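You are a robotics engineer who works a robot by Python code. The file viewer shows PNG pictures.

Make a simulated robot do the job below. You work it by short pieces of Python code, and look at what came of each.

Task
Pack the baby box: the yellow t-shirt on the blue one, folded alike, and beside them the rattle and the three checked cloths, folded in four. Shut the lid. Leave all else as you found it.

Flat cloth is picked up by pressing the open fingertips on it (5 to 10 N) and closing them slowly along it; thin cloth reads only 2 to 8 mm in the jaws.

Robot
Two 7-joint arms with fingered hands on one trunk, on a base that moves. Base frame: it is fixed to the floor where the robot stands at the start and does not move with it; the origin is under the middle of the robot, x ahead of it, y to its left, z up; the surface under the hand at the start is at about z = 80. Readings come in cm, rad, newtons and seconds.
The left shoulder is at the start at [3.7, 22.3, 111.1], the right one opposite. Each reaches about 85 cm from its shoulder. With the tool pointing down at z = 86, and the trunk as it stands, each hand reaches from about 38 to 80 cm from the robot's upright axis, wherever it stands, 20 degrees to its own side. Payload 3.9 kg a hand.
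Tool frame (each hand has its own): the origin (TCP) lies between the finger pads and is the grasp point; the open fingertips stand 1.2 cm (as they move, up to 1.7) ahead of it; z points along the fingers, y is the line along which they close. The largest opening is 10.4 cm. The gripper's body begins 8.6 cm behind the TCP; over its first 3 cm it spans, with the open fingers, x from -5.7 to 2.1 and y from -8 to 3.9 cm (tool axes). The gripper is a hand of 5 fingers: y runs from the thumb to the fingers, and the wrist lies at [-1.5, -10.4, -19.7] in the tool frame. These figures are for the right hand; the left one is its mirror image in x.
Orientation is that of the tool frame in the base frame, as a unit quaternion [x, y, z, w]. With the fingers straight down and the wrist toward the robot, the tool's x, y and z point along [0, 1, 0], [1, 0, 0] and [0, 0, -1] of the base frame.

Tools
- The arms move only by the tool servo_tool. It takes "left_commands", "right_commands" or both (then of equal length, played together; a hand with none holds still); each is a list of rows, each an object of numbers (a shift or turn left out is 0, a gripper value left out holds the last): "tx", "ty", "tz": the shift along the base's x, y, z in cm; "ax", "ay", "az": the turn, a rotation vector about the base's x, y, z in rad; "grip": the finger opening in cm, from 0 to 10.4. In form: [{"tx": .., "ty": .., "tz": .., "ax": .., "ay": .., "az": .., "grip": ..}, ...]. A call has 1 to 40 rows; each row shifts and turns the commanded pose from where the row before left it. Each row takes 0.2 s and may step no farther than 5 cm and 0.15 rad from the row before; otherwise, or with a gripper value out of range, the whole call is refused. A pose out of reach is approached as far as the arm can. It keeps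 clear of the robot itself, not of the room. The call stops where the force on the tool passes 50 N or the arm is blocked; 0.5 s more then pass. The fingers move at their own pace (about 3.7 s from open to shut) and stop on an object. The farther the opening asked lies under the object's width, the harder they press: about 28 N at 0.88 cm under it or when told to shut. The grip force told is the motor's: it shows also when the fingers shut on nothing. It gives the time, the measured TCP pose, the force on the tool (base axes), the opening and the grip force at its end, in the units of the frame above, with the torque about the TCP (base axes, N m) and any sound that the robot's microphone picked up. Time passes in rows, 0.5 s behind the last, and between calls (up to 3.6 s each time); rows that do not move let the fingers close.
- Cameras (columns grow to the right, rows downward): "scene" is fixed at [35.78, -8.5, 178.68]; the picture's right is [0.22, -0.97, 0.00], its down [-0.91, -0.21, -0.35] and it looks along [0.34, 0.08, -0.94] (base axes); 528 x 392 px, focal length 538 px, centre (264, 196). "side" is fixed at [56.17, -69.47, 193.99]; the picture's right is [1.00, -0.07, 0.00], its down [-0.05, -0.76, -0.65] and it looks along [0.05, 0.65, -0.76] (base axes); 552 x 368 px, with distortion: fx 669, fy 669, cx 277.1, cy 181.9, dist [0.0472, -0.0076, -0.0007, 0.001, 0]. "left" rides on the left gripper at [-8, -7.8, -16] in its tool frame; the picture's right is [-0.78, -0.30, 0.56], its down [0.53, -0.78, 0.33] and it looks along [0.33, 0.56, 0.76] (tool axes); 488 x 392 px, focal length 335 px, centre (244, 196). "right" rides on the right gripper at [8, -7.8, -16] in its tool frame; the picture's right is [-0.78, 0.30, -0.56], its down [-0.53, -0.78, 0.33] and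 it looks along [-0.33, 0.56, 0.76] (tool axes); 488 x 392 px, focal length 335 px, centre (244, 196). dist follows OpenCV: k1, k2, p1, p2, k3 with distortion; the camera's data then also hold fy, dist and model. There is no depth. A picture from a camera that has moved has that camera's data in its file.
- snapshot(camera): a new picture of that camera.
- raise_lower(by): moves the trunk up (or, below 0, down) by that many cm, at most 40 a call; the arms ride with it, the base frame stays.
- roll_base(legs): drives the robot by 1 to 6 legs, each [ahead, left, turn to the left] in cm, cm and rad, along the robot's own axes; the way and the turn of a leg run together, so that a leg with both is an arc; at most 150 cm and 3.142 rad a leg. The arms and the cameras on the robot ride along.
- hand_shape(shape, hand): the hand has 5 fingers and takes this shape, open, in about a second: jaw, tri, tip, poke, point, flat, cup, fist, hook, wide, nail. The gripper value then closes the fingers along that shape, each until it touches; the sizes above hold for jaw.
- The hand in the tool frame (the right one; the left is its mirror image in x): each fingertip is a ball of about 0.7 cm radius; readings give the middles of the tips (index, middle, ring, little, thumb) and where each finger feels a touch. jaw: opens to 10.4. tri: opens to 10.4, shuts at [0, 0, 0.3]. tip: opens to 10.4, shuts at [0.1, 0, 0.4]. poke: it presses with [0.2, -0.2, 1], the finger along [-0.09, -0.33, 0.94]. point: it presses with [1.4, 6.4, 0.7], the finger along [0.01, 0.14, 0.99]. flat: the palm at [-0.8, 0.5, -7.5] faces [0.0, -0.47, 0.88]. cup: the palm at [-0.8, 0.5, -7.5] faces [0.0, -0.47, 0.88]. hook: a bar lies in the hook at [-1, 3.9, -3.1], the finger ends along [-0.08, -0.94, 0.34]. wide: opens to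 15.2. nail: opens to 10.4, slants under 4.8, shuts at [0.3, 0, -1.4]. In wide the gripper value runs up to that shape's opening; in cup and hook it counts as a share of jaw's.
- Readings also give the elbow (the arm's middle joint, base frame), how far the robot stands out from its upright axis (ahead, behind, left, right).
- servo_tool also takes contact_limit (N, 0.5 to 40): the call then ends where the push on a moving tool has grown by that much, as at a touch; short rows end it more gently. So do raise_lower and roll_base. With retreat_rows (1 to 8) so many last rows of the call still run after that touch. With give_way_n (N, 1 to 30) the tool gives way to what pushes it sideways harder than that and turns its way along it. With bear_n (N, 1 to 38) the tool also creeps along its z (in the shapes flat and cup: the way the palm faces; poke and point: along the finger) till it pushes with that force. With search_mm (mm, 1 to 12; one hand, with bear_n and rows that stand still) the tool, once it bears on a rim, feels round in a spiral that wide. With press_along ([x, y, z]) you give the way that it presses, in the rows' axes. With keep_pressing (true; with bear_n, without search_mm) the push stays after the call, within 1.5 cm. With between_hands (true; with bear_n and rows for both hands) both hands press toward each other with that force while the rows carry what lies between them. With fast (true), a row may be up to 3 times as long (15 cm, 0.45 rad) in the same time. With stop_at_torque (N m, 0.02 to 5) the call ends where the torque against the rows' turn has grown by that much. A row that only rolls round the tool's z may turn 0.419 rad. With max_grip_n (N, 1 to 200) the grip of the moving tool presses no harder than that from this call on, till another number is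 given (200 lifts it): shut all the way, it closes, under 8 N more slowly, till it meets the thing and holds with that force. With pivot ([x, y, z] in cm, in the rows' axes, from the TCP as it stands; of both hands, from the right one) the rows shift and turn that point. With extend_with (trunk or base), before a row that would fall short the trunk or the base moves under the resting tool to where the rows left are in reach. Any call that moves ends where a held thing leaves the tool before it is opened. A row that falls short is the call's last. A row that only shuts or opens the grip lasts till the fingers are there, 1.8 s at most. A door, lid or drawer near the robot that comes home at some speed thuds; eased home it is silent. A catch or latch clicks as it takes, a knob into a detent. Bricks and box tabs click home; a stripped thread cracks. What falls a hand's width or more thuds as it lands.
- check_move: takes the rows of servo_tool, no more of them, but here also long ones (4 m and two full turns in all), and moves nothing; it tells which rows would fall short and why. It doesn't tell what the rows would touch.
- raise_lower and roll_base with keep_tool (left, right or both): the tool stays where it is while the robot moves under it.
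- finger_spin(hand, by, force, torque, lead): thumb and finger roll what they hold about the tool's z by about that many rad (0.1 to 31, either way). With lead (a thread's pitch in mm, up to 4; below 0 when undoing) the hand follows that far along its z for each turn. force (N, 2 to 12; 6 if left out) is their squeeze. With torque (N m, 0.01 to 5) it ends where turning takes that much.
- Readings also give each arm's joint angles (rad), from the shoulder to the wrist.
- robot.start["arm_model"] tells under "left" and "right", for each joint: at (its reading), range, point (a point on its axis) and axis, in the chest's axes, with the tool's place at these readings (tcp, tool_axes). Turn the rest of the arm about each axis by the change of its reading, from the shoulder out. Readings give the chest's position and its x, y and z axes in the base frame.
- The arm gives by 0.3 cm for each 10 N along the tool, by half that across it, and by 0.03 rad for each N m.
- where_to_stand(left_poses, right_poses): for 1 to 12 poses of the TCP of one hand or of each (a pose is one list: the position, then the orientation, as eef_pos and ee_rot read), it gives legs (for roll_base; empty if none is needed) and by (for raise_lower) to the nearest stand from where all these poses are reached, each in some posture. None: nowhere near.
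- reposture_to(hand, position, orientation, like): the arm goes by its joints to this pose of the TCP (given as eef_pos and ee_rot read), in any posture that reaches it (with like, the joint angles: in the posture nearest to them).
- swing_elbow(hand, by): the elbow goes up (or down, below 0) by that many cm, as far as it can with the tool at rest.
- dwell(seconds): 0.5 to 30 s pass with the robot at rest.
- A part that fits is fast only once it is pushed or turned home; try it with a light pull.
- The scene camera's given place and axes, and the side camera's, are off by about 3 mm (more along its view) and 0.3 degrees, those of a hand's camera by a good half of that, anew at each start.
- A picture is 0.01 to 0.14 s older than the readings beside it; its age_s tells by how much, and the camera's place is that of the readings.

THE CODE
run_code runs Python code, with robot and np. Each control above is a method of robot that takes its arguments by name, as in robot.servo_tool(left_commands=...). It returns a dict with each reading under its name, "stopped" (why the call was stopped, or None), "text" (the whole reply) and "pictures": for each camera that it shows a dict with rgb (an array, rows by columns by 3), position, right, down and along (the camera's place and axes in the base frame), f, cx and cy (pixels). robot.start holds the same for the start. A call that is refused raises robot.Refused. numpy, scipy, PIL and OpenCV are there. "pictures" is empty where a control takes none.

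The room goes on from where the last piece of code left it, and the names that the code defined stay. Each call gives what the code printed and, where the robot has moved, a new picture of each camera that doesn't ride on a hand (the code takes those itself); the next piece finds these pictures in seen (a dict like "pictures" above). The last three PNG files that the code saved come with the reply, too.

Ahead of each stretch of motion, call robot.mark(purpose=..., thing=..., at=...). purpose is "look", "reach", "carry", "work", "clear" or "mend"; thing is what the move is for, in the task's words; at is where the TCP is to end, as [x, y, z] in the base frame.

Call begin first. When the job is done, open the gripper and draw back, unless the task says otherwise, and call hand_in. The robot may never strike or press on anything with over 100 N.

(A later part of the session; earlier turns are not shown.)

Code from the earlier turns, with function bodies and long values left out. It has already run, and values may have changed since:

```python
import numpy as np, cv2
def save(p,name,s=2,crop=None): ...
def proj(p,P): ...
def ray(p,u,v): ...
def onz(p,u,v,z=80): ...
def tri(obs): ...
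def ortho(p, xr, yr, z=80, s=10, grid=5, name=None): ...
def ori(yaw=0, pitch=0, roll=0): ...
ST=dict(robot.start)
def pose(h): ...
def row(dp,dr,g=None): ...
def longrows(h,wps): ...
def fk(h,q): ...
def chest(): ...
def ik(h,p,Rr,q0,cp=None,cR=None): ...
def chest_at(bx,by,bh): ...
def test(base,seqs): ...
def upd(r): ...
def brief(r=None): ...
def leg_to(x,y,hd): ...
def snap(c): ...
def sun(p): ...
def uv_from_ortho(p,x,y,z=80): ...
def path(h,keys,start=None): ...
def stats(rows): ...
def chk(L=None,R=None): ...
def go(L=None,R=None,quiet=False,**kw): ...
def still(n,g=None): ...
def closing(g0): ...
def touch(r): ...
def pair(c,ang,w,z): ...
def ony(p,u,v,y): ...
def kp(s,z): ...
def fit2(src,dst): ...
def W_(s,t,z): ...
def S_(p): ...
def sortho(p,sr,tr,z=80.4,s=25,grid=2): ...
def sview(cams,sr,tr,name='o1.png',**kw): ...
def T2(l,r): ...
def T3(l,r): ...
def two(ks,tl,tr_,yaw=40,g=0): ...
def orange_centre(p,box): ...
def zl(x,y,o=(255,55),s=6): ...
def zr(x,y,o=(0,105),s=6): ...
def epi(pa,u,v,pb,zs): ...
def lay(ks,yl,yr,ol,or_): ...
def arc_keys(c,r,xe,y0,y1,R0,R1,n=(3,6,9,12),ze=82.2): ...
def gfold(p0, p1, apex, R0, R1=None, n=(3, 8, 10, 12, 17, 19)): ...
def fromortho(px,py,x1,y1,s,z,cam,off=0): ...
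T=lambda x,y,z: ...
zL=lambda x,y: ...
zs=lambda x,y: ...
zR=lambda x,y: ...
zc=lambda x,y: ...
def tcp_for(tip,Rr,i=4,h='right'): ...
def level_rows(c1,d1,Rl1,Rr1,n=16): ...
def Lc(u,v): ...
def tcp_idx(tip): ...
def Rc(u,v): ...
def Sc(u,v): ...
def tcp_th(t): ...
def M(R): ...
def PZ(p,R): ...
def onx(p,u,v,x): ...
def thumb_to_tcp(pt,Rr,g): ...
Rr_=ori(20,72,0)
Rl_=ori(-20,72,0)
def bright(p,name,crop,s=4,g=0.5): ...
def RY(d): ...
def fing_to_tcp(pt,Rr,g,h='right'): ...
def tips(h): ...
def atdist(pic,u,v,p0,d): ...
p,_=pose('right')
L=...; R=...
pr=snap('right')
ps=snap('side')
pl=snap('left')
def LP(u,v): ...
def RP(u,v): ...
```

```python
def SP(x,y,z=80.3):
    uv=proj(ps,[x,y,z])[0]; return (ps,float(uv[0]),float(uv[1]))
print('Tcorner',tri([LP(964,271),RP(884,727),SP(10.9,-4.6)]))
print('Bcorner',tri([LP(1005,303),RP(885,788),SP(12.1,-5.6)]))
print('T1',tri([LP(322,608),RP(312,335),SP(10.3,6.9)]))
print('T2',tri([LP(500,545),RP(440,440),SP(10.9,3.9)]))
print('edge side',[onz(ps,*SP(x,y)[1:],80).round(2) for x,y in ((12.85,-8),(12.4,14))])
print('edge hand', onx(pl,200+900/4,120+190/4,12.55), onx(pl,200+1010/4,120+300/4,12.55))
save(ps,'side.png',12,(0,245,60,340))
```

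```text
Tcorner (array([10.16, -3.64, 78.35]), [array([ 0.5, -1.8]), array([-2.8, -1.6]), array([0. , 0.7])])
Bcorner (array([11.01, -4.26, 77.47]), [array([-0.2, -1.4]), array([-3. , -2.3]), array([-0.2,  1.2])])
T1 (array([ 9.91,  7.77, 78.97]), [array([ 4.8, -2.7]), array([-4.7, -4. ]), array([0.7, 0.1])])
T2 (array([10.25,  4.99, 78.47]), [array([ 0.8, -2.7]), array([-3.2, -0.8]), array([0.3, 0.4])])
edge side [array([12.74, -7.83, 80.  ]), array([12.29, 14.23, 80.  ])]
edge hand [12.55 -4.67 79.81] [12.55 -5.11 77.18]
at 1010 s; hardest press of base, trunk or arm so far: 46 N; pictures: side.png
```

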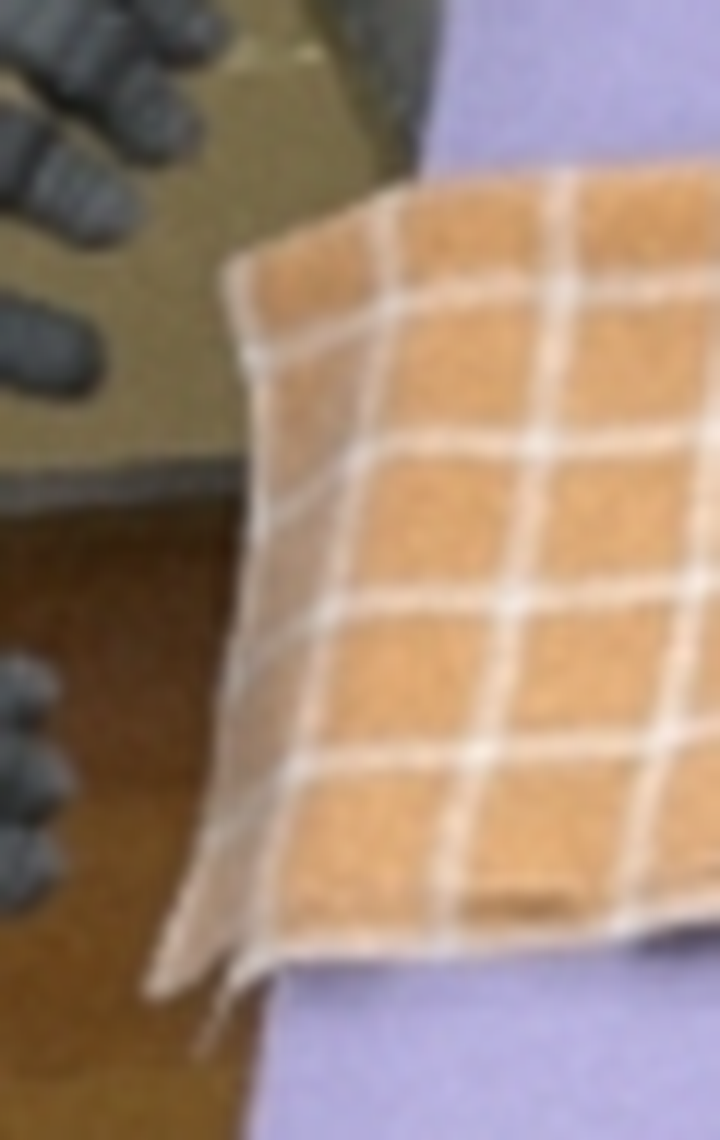

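```python
robot.mark(purpose='reach',thing='orange checked cloth, near end',at=[11.8,-1.7,81.4])
kr=[(3,(9.0,-1.9,75.9),6),(7,(12.5,-1.9,76.0),6),(9,(12.0,-1.9,76.6),5.6),(11,(11.75,-1.9,77.3),5.2),(13,(11.5,-1.9,78.1),4.6),(15,(11.35,-1.9,78.8),4.0)]
kl=[(3,(9.0,8.3,76.1),6),(7,(12.3,8.3,76.1),6),(9,(11.85,8.3,76.6),5.6),(11,(11.58,8.3,77.3),5.2),(13,(11.35,8.3,78.1),4.7),(15,(11.2,8.3,78.8),4.2)]
R=path('right',[(i,thumb_to_tcp(p,Rr_,g),Rr_,g) for i,p,g in kr]); L=path('left',[(i,thumb_to_tcp(p,Rl_,g),Rl_,g) for i,p,g in kl])
if chk(L,R):
    go(L,R,contact_limit=8)
    print(ST['left_elbow'],ST['right_elbow']); print(tips('left')[4],tips('right')[4])
    pr=snap('right'); pl=snap('left')
    bright(pl,'left.png',(160,80,488,350),3,0.7); bright(pr,'right.png',(0,80,340,360),3,0.7)
```

```text
L (15, np.float64(1.08), np.float64(0.045))
R (15, np.float64(1.15), np.float64(0.047))
['every row is in reach']
t=1014.7 stopped=None
left: p=[11.83, 8.02, 81.54] F=[0.6, 0.3, -0.5] gap=4.16 gf=0.0 q=[0.5, 0.96, -1.51, 2.01, -1.66, -1.2, 2.24]
right: p=[11.99, -1.72, 81.48] F=[0.8, 1.7, 0.9] gap=4.0 gf=0.0 q=[0.94, 0.35, -2.03, 1.85, -1.25, -1.61, 1.93]
[-16.7, 42.0, 92.5] [-1.8, -37.9, 89.7]
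[11.29  8.22 78.66] [11.43 -1.86 78.72]
at 1015 s; hardest press of base, trunk or arm so far: 46 N; pictures: scene, side, left.png, right.png
```

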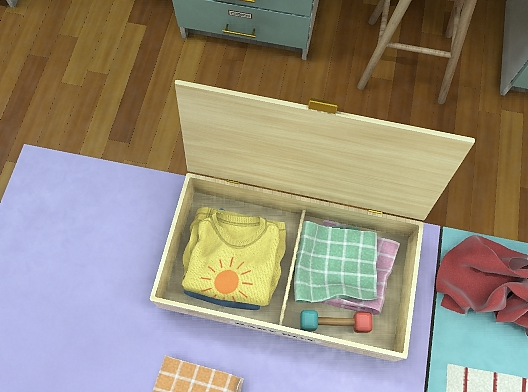

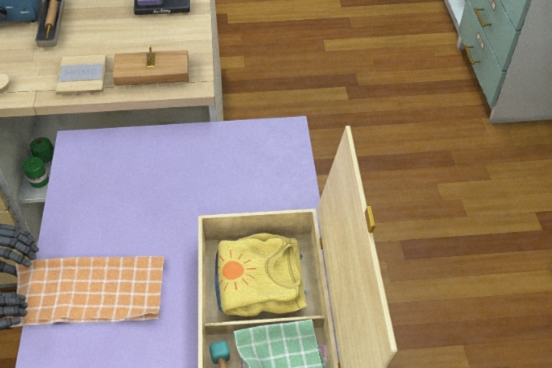

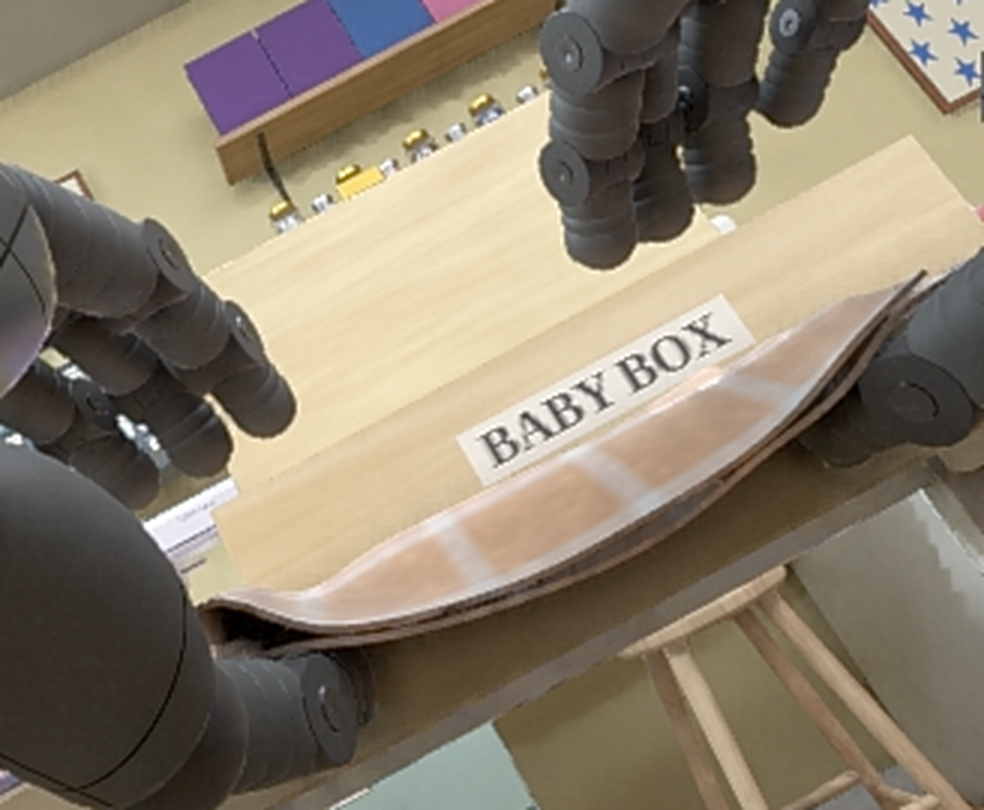

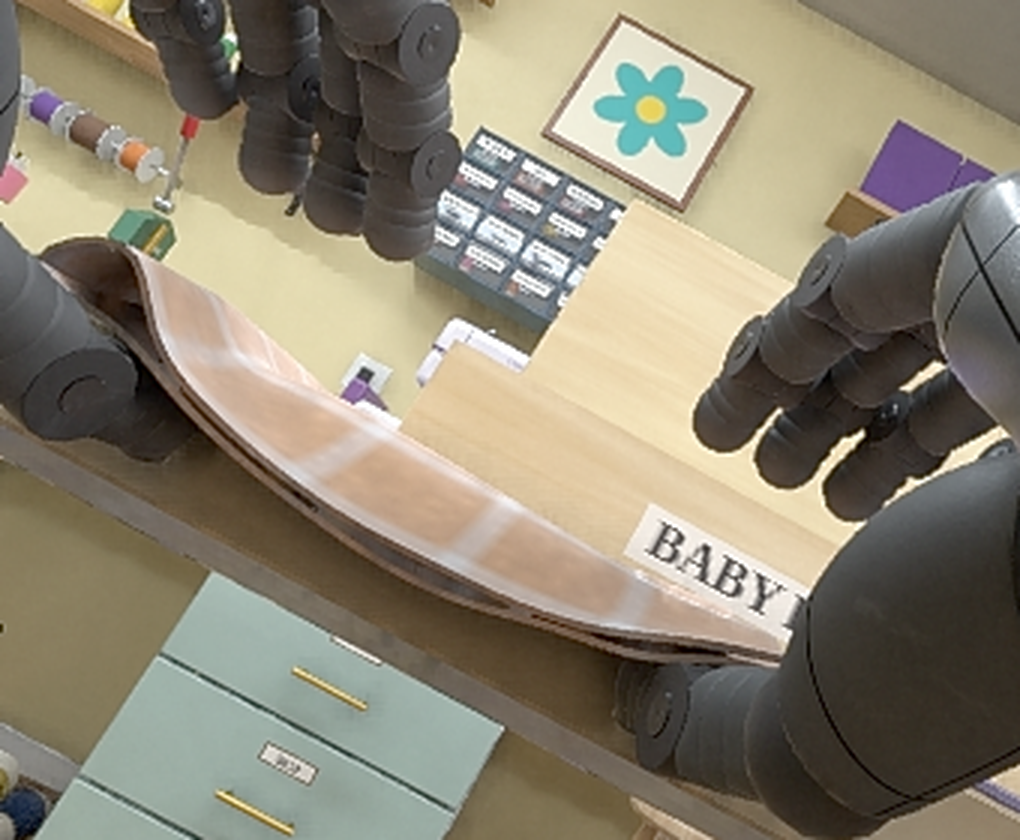

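```python
robot.mark(purpose='work',thing='orange checked cloth, second fold',at=[35.2,-2.5,82.5])
R=path('right',[(8,thumb_to_tcp((11.2,-1.9,79.85),Rr_,0.1),Rr_,0)])+still(3,0); L=path('left',[(8,thumb_to_tcp((11.1,8.3,79.85),Rl_,0.1),Rl_,0)])+still(3,0)
go(L,R,max_grip_n=18)
pr=snap('right'); pl=snap('left'); ps=snap('side')
bright(pl,'left.png',(160,80,488,350),3,0.7); bright(pr,'right.png',(0,80,340,360),3,0.7); o=ortho(ps,(4,44),(-14,26),80.3,22,2,'o3.png')
```

```text
t=1017.1 stopped=None
left: p=[11.14, 8.3, 80.82] F=[0.5, -1.8, 1.6] gap=0.0 gf=17.8 q=[0.48, 0.96, -1.52, 2.0, -1.69, -1.22, 2.26]
right: p=[11.12, -1.86, 80.77] F=[0.7, 3.5, 2.6] gap=0.0 gf=17.8 q=[0.93, 0.35, -2.05, 1.84, -1.27, -1.64, 1.94]
at 1018 s; hardest press of base, trunk or arm so far: 46 N; pictures: scene, side, left.png, right.png, o3.png
```

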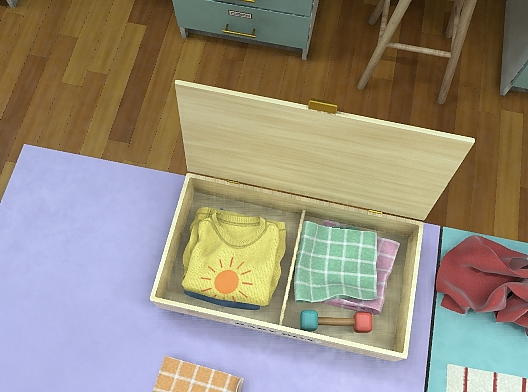

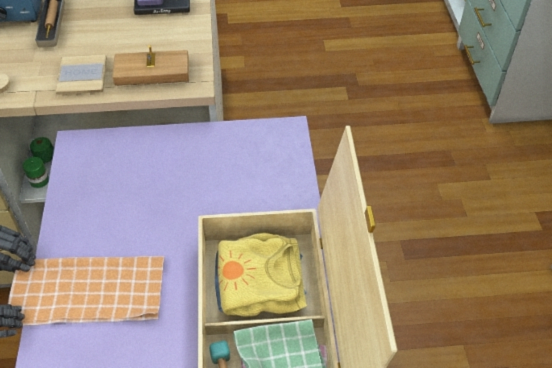

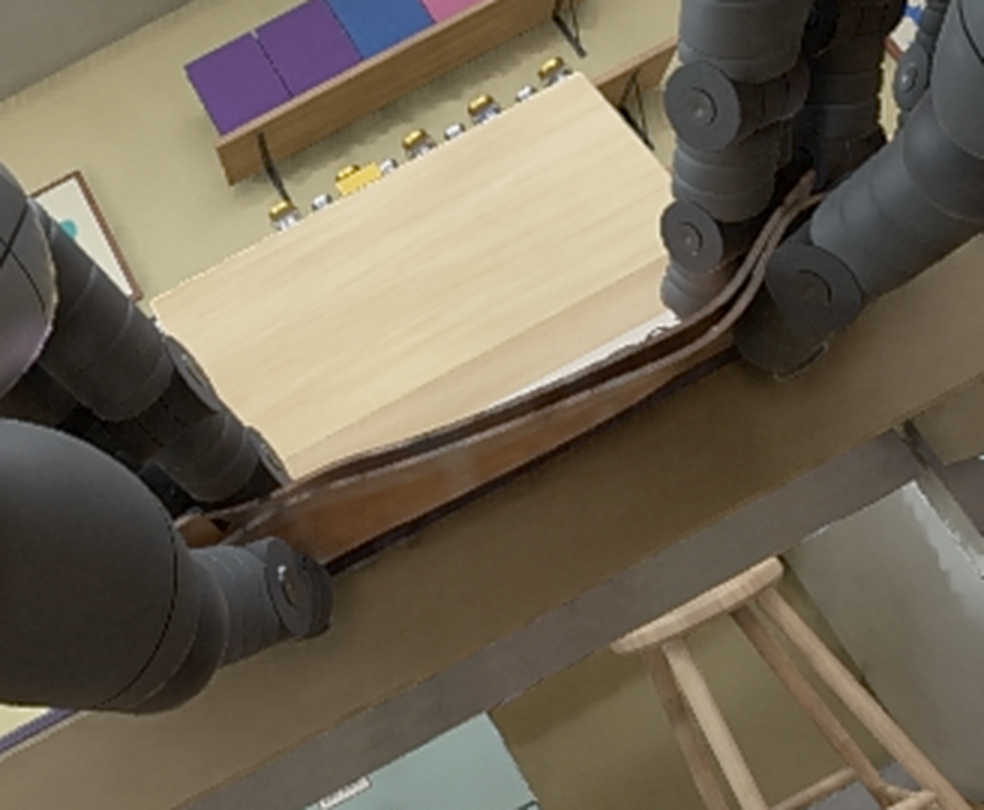

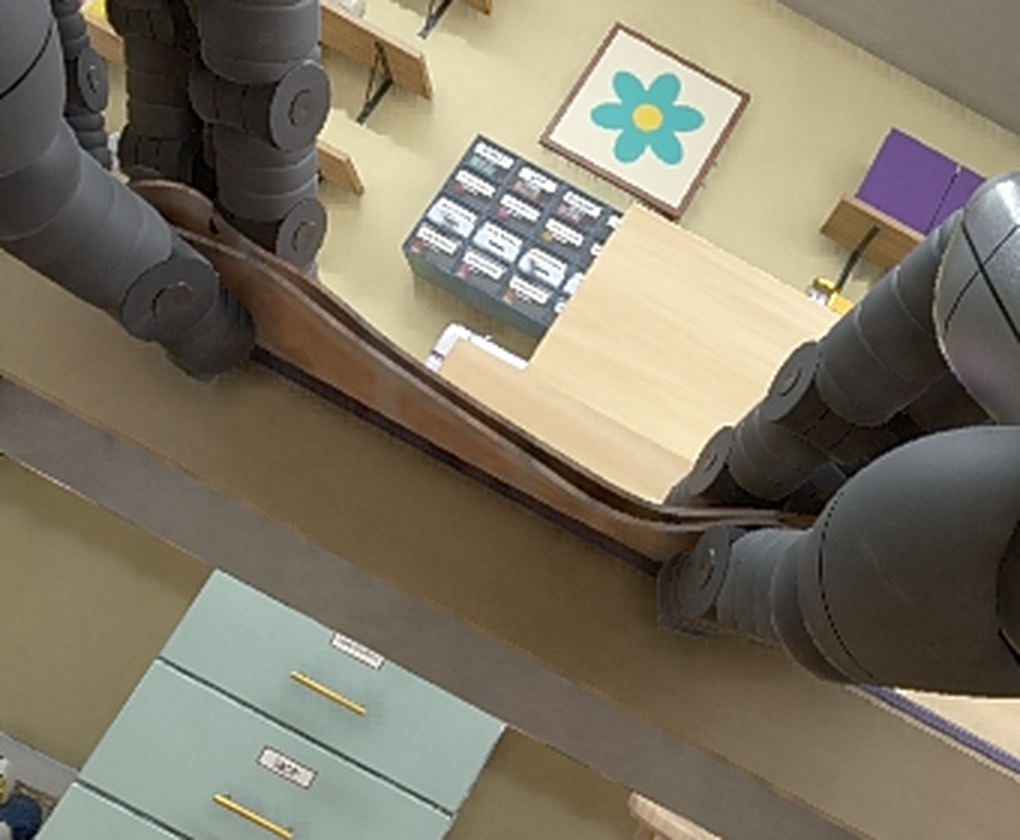

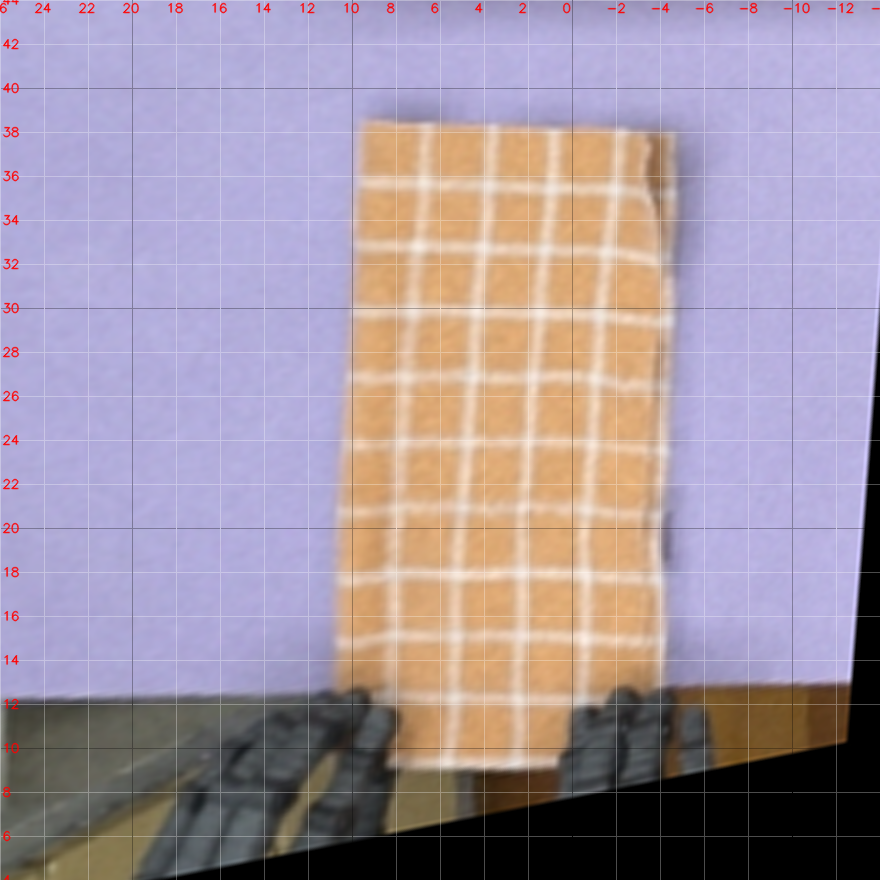

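```python
pR,RR0=pose('right'); pL,RL0=pose('left')
keys=[(4,(12.6,85.4),12,0),(8,(15.8,89.5),28,-0.1),(11,(19.4,91.8),42,-0.25),(14,(23,92.4),55,-0.4),(18,(28,88.9),69,-0.55),(22,(32.3,85.2),80,-0.7),(26,(34.8,82.6),88,-0.85)]
R=path('right',[(i,[x-0.1,pR[1]+dy,z],RY(t)*RR0,0) for i,(x,z),t,dy in keys])
L=path('left',[(i,[x+0.15,pL[1]+dy,z],RY(t)*RL0,0) for i,(x,z),t,dy in keys])
if chk(L,R):
    go(L,R)
    pr=snap('right'); pl=snap('left'); ps=snap('side')
    o=ortho(pl,(20,42),(-8,14),81.1,34,2,'o1.png'); o=ortho(pr,(20,42),(-8,14),81.1,34,2,'o2.png'); o=ortho(ps,(10,46),(-12,22),80.5,24,2,'o3.png')
```

```text
L (26, np.float64(1.71), np.float64(0.081))
R (26, np.float64(1.71), np.float64(0.081))
['every row is in reach']
t=1025.2 stopped=None
left: p=[34.93, 7.47, 82.57] F=[-0.2, -0.4, 0.5] gap=0.0 gf=17.7 q=[1.43, 0.53, -1.4, 1.12, 1.46, -1.02, 0.6]
right: p=[34.72, -2.71, 82.53] F=[1.0, 2.0, 1.1] gap=0.0 gf=17.7 q=[1.4, 0.16, -1.33, 0.97, 1.22, -1.07, 0.84]
at 1025 s; hardest press of base, trunk or arm so far: 46 N; pictures: scene, side, o1.png, o2.png, o3.png
```

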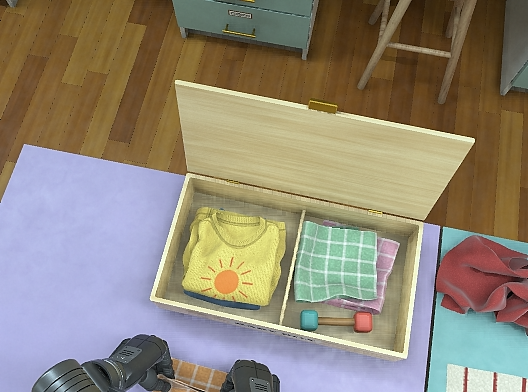

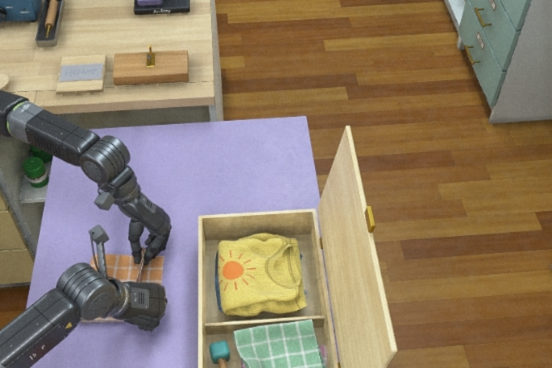

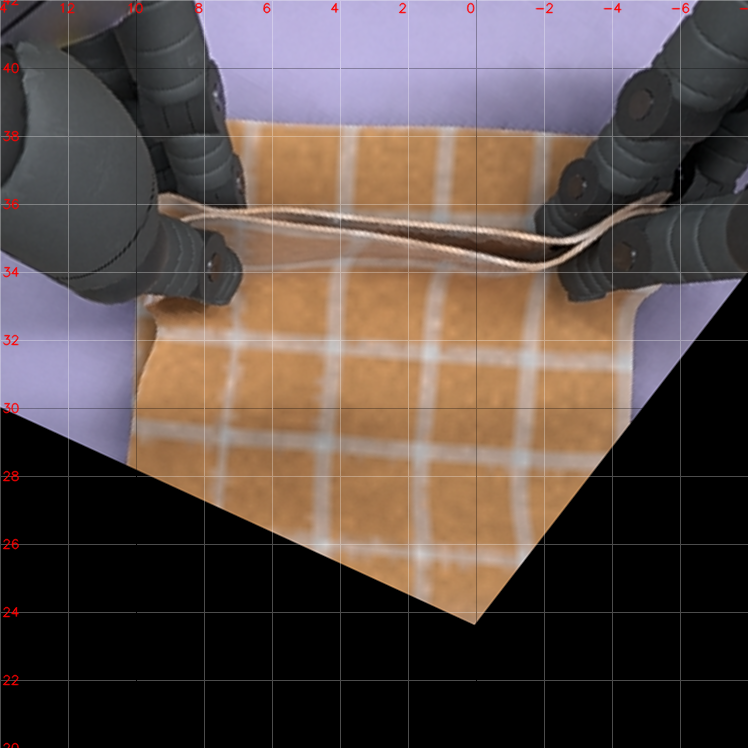

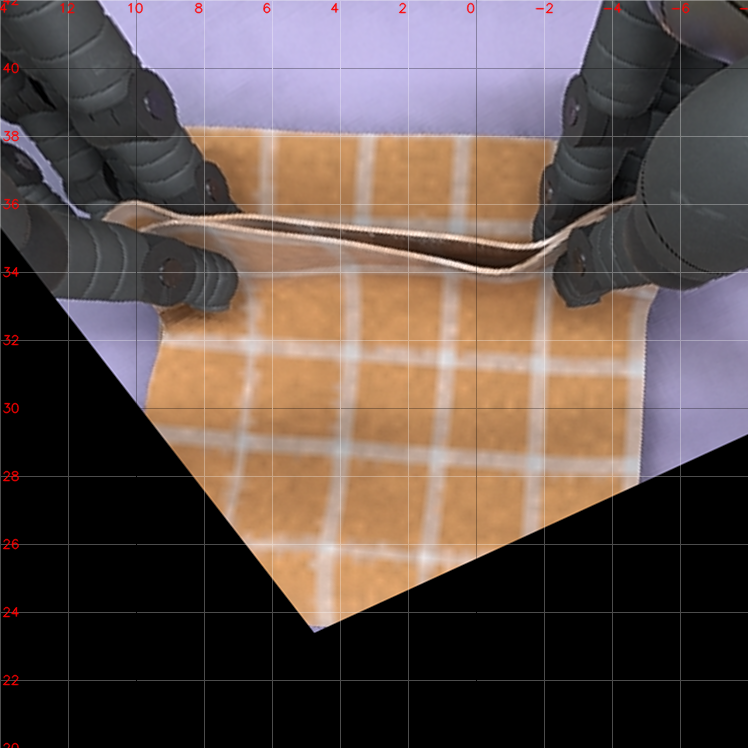

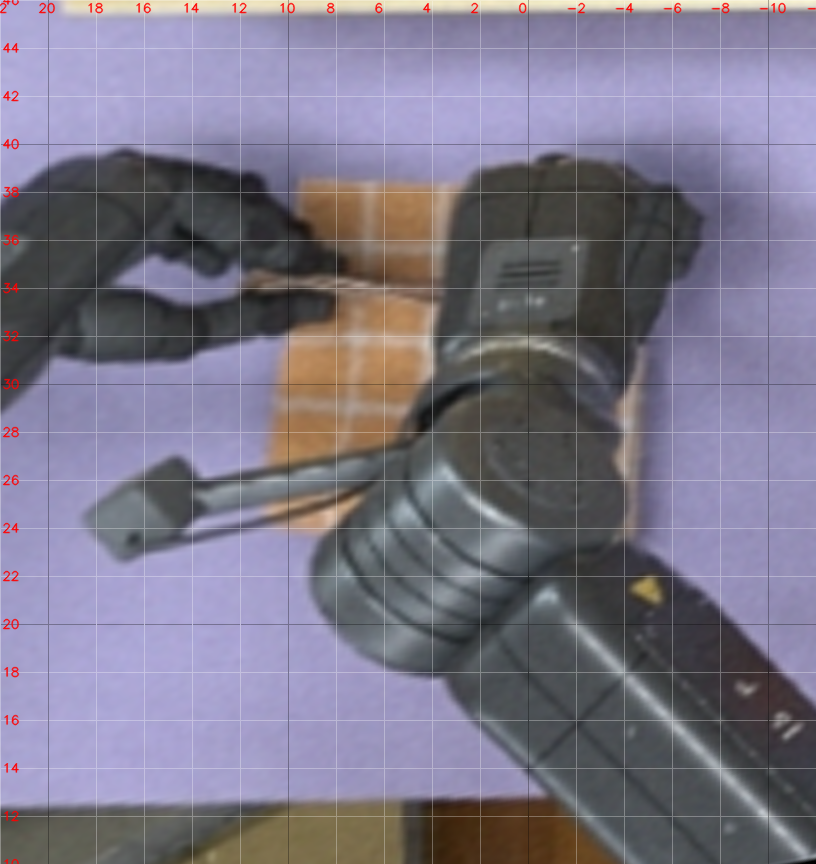

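```python
keys=[(2,(0,82.5),88,0),(7,(1.55,82.5),74,2.8),(11,(4.6,82.45),68,2.8)]
R=path('right',[(i,[35.8+x,-2.7,z],RY(t)*RR0,g) for i,(x,z),t,g in keys]+[(15,[37,-2.5,87],ori(12,0,12),3.6)])
L=path('left',[(i,[35.6+x,7.5,z+0.1],RY(t)*RL0,g) for i,(x,z),t,g in keys]+[(15,[37.5,13,88],ori(-12,2,-14),3.0)])
if chk(L,R):
    go(L[:2],R[:2],quiet=True)
    robot.mark(purpose='clear',thing='orange checked cloth',at=[37,-2.5,87])
    go(L[2:],R[2:])
    pr=snap('right'); pl=snap('left'); ps=snap('side')
    save(pr,'right.png',2); save(pl,'left.png',2); o=ortho(ps,(10,46),(-12,22),80.8,24,2,'o3.png')
```

```text
L (15, np.float64(3.09), np.float64(0.049))
R (15, np.float64(2.22), np.float64(0.049))
['every row is in reach']
t=1029.4 stopped=None
left: p=[37.47, 13.16, 88.02] F=[-0.1, 0.1, 0.0] gap=3.01 gf=0.0 q=[1.48, 0.7, -1.39, 1.28, 1.35, -0.87, 0.46]
right: p=[36.88, -2.49, 87.02] F=[1.4, 1.4, 0.9] gap=3.52 gf=0.0 q=[1.5, 0.2, -1.43, 1.11, 1.06, -0.99, 0.86]
at 1029 s; hardest press of base, trunk or arm so far: 46 N; pictures: scene, side, right.png, left.png, o3.png
```

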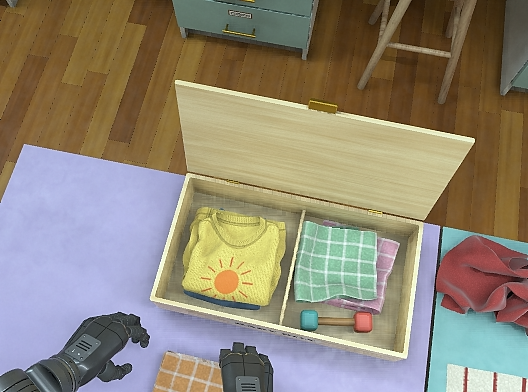

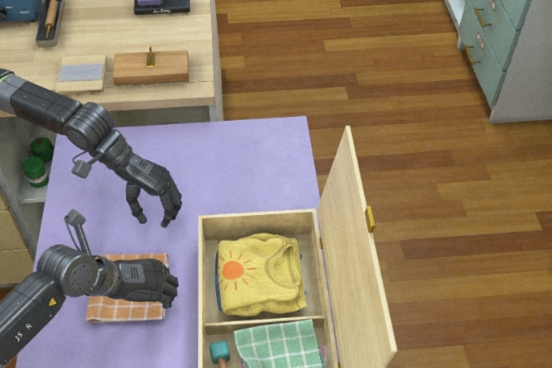

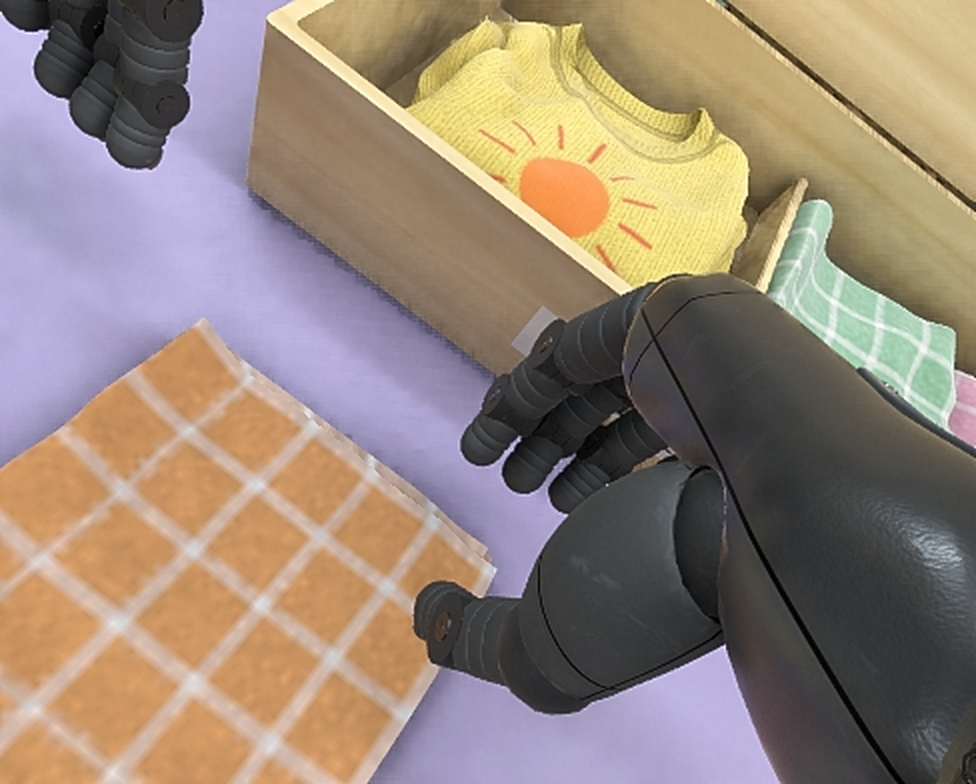

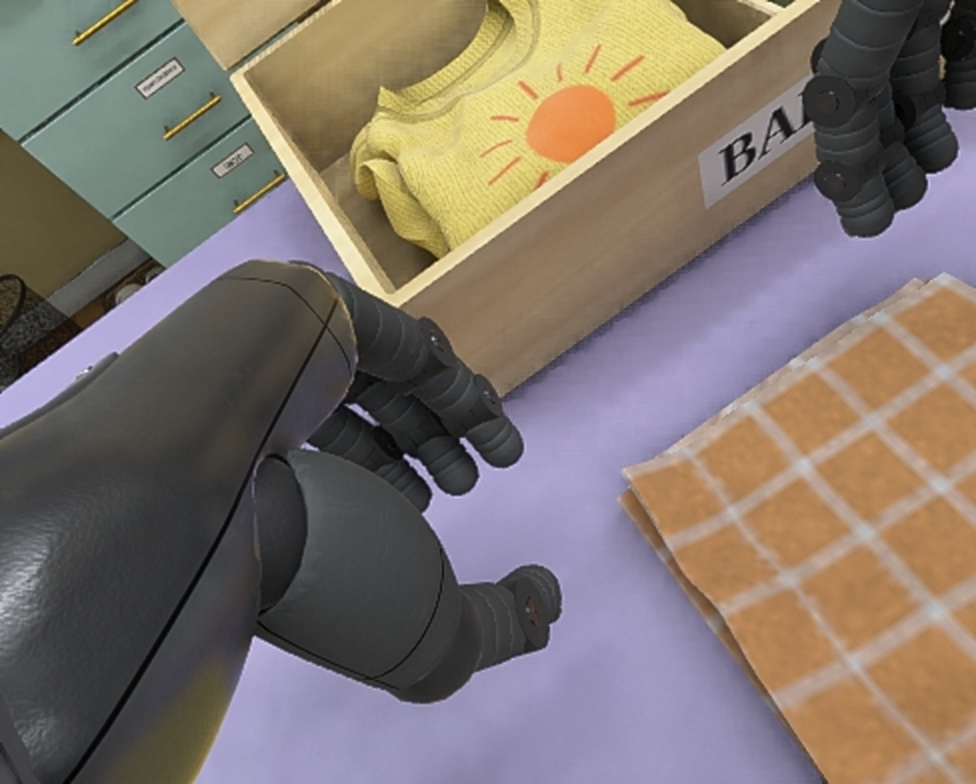

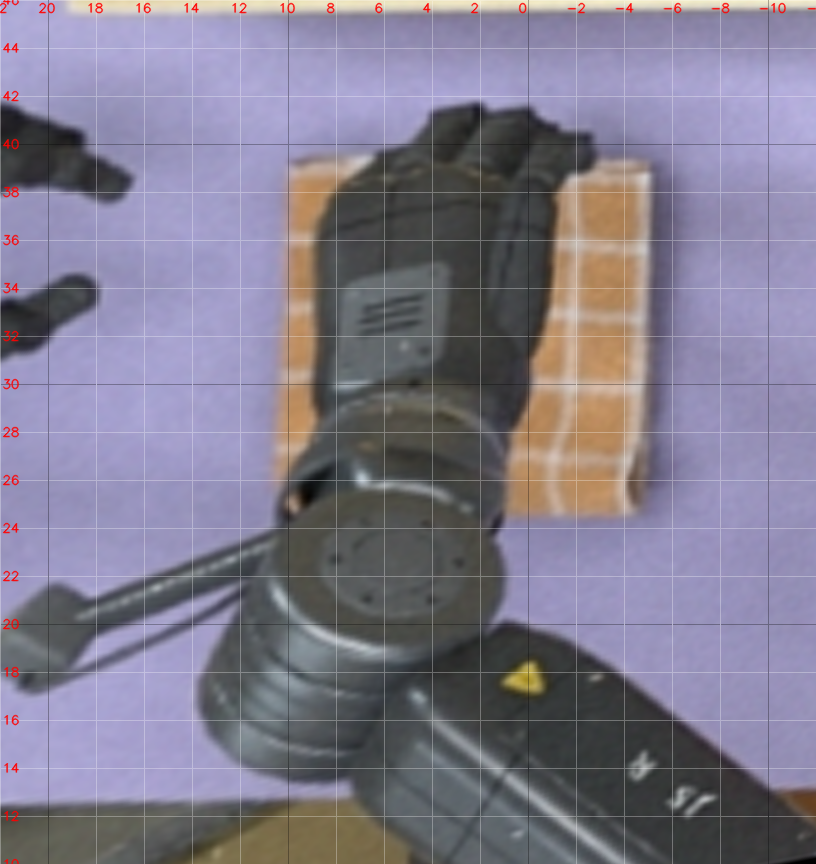

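```python
yw=10; yf=1.9
robot.mark(purpose='reach',thing='orange checked cloth',at=[25.4,2.4,81.8])
O0=ori(yw,-5,0)
R=path('right',[(7,fing_to_tcp((29.3,yf-0.3,84.6),ori(yw,-4,3),5),ori(yw,-4,3),5),(11,fing_to_tcp((28.8,yf,81.1),O0,5),O0,5)])
L=path('left',[(11,[33,28,96],ori(-15,8,0),3.0)])
if chk(L,R):
    go(L,R,quiet=True)
    robot.mark(purpose='work',thing='orange checked cloth',at=[11.4,2.6,78.2])
    go(None,still(3),bear_n=6,press_along=[0,0,-1]); print(tips('right'))
    go(None,[row([-1.1,0,0],[0,0,0],5)]*10,bear_n=6,press_along=[0,0,-1]); print(tips('right'))
    pr=snap('right'); ps=snap('side')
    save(pr,'right.png',2); o=ortho(ps,(6,42),(-12,22),80.8,24,2,'o3.png')
```

```text
L (11, np.float64(1.58), np.float64(0.024))
R (11, np.float64(2.57), np.float64(0.024))
['every row is in reach']
t=1033.0 stopped=None
left: p=[32.98, 27.92, 96.01] F=[0.1, -0.4, 0.0] gap=3.01 gf=0.0 q=[1.6, 1.06, -1.38, 1.52, 1.37, -0.94, 0.24]
right: p=[25.66, 2.41, 81.68] F=[0.2, 1.9, 5.0] gap=4.97 gf=0.1 q=[1.46, 0.1, -1.58, 1.4, 0.85, -1.28, 1.22]
[[28.55  3.52 81.04]
 [28.85  1.86 81.07]
 [29.26  0.21 81.45]
 [29.84 -1.18 82.5 ]
 [22.33  1.76 81.61]]
t=1035.5 stopped=None
left: p=[32.98, 27.92, 96.01] F=[0.0, -0.4, 0.3] gap=3.01 gf=0.0 q=[1.6, 1.06, -1.38, 1.52, 1.37, -0.94, 0.24]
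right: p=[14.81, 2.43, 81.72] F=[2.6, 2.1, 6.5] gap=5.06 gf=0.1 q=[1.41, 0.15, -1.59, 1.8, 0.74, -1.52, 1.5]
[[17.95  3.6  81.07]
 [18.15  1.88 81.05]
 [18.41  0.21 81.51]
 [18.97 -1.18 82.56]
 [11.48  1.8  81.63]]
at 1035 s; hardest press of base, trunk or arm so far: 46 N; pictures: scene, side, right.png, o3.png
```

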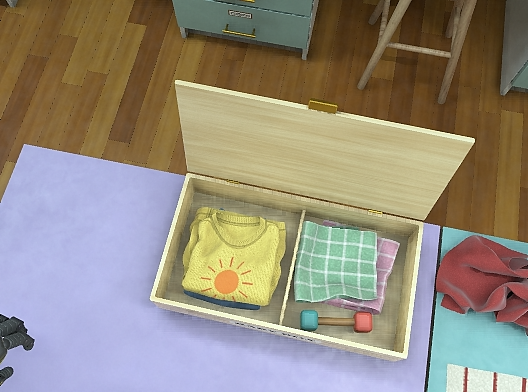

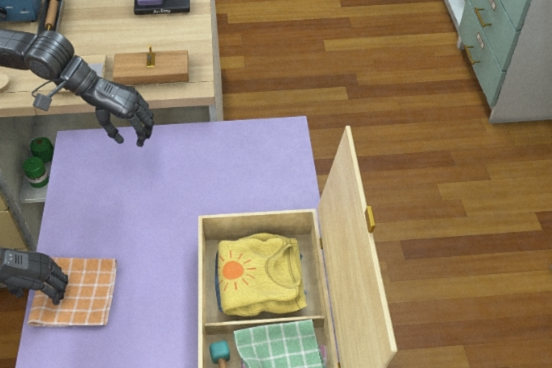

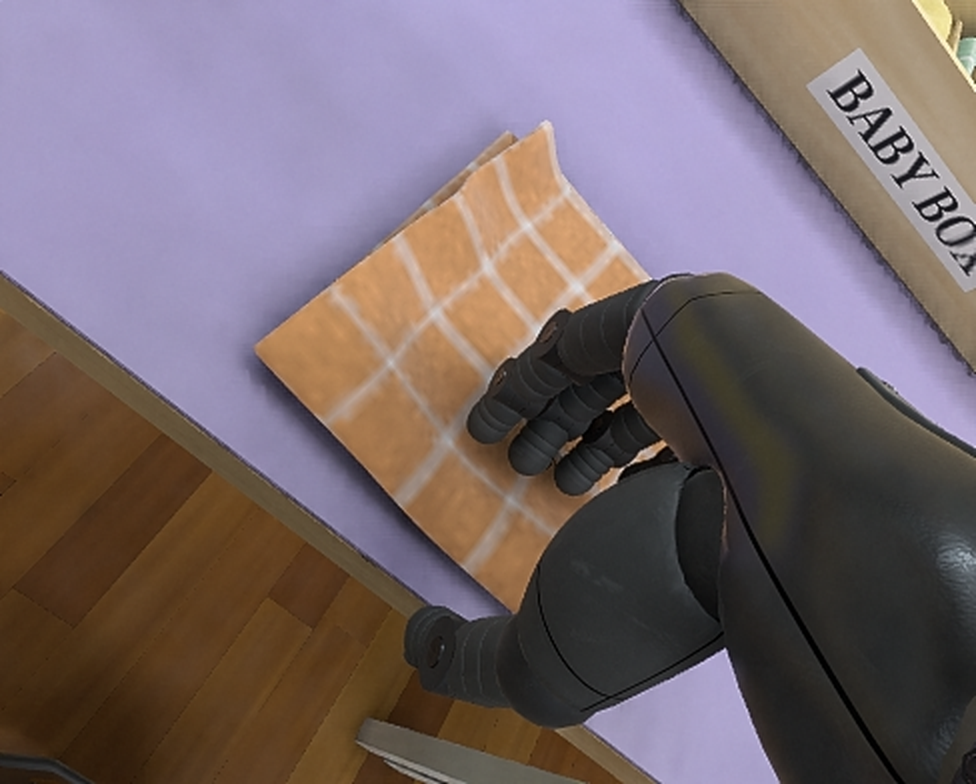

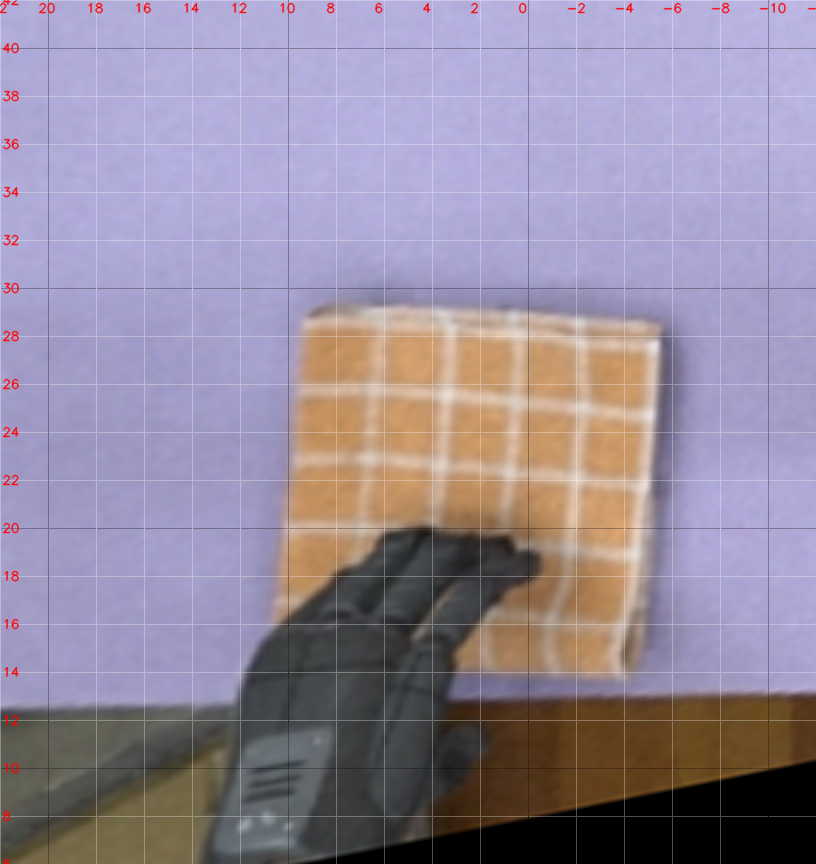

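```python
seq=[(i,fing_to_tcp((x,yf,z),ori(y_,pt,0),5),ori(y_,pt,0),5) for i,x,z,pt,y_ in ((2,17.2,80.92,5,10),(5,16,80.9,24,11),(8,14.7,80.88,43,12),(12,13.35,80.88,62,12))]
R=path('right',seq)
if chk(None,R):
    go(None,R); print(tips('right'))
    pr=snap('right'); ps=snap('side')
    save(pr,'right.png',2); o=ortho(ps,(6,42),(-12,22),80.8,24,2,'o3.png')
```

```text
R (12, np.float64(0.58), np.float64(0.111))
['every row is in reach']
t=1038.4 stopped=None
left: p=[32.97, 27.92, 96.02] F=[-0.1, -0.2, 0.1] gap=3.01 gf=0.1 q=[1.6, 1.06, -1.38, 1.52, 1.37, -0.94, 0.24]
right: p=[11.14, 2.55, 78.27] F=[2.4, 0.5, 7.1] gap=5.06 gf=0.1 q=[0.92, 0.13, -2.04, 1.76, -0.97, -1.77, 1.83]
[[12.91  3.55 81.02]
 [13.23  1.85 80.92]
 [13.15  0.12 81.08]
 [12.64 -1.49 81.81]
 [ 9.89  2.23 75.14]]
at 1038 s; hardest press of base, trunk or arm so far: 46 N; pictures: scene, side, right.png, o3.png
```

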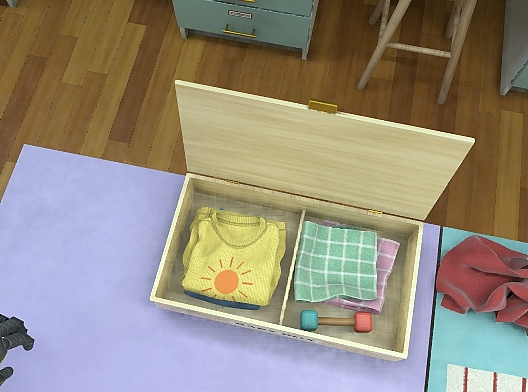

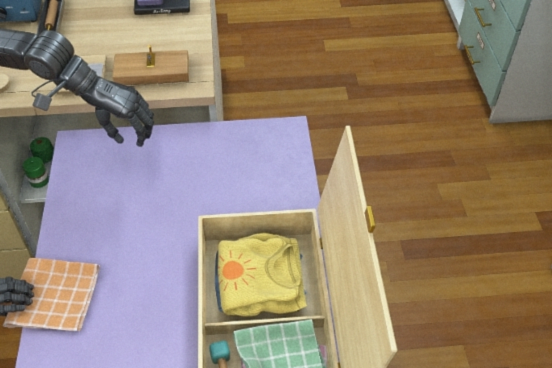

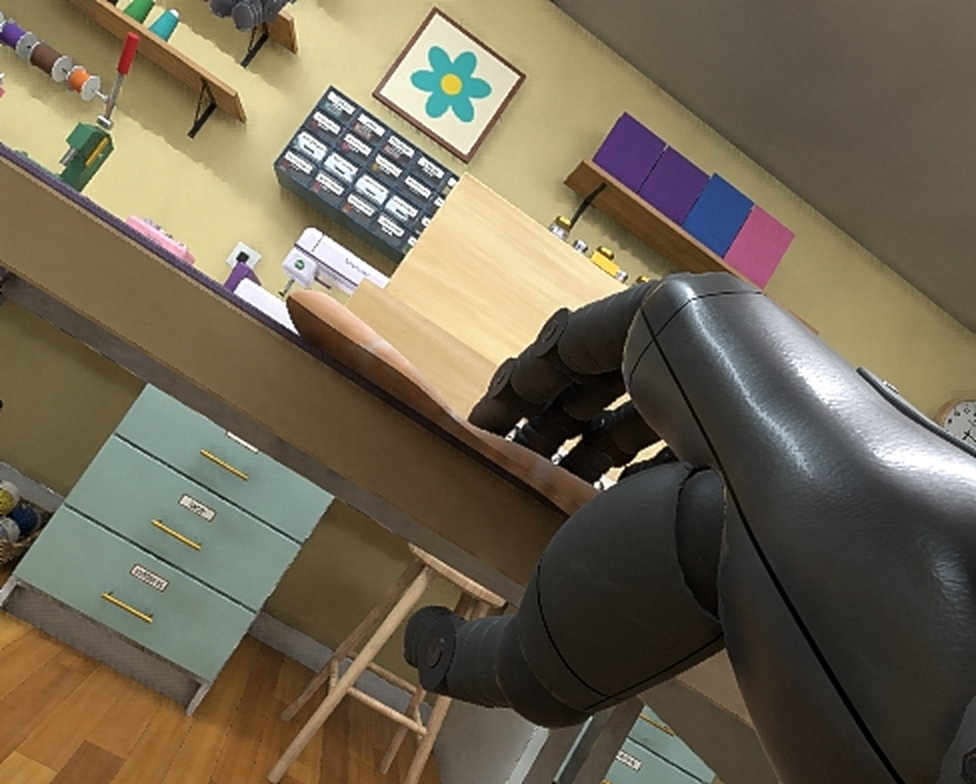

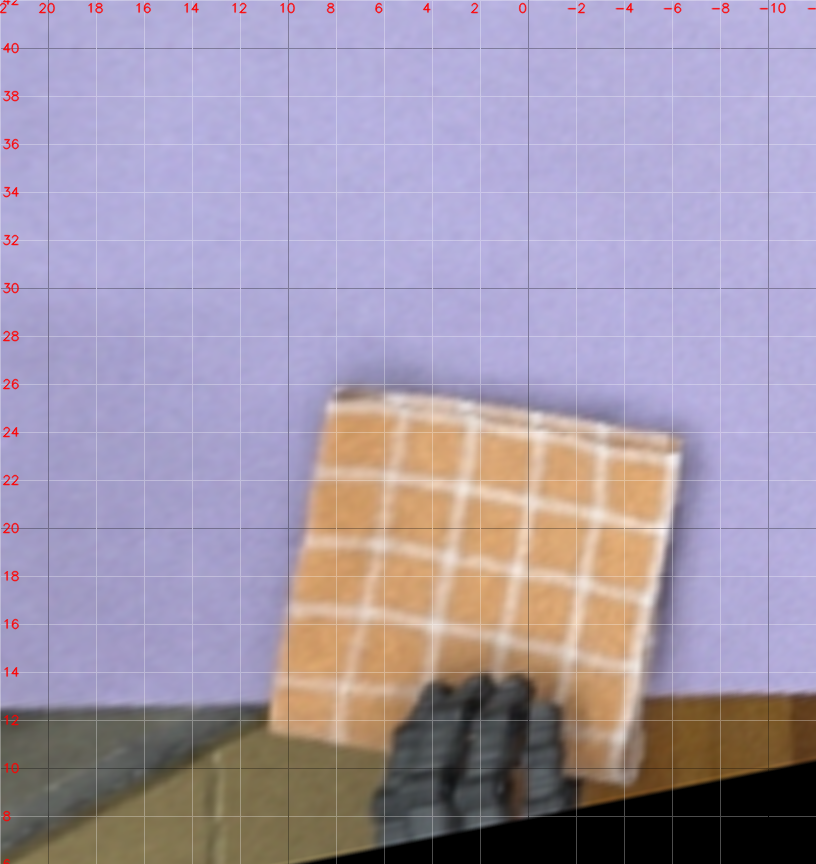

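```python
robot.mark(purpose='reach',thing='orange checked cloth',at=[11.7,2.9,80.6])
O1=ori(10,62,0); O=ori(3,61,0)
R=path('right',[(1,fing_to_tcp((13.3,1.9,81.6),O1,4.7),O1,4.7),(7,thumb_to_tcp((11.6,2.85,79.2),O,1.3),O,1.3),(10,thumb_to_tcp((11.62,2.85,79.65),O,0.3),O,0)])+still(3,0)
if chk(None,R):
    go(None,R,max_grip_n=18); print(tips('right'))
    pr=snap('right'); ps=snap('side')
    save(pr,'right.png',2); o=ortho(ps,(6,42),(-12,22),80.8,24,2,'o3.png')
```

```text
R (13, np.float64(0.91), np.float64(0.036))
['every row is in reach']
t=1041.6 stopped=None
left: p=[32.98, 27.9, 96.02] F=[0.0, -0.4, 0.1] gap=3.01 gf=0.1 q=[1.6, 1.06, -1.38, 1.52, 1.37, -0.94, 0.24]
right: p=[11.78, 2.91, 80.57] F=[1.7, 1.6, 5.0] gap=0.86 gf=18.5 q=[0.68, 0.11, -1.72, 1.74, -1.14, -1.68, 1.59]
[[12.76  3.77 81.41]
 [12.71  1.86 81.78]
 [12.41  0.06 81.49]
 [11.38 -1.31 82.  ]
 [11.59  2.99 80.28]]
at 1042 s; hardest press of base, trunk or arm so far: 46 N; pictures: scene, side, right.png, o3.png
```

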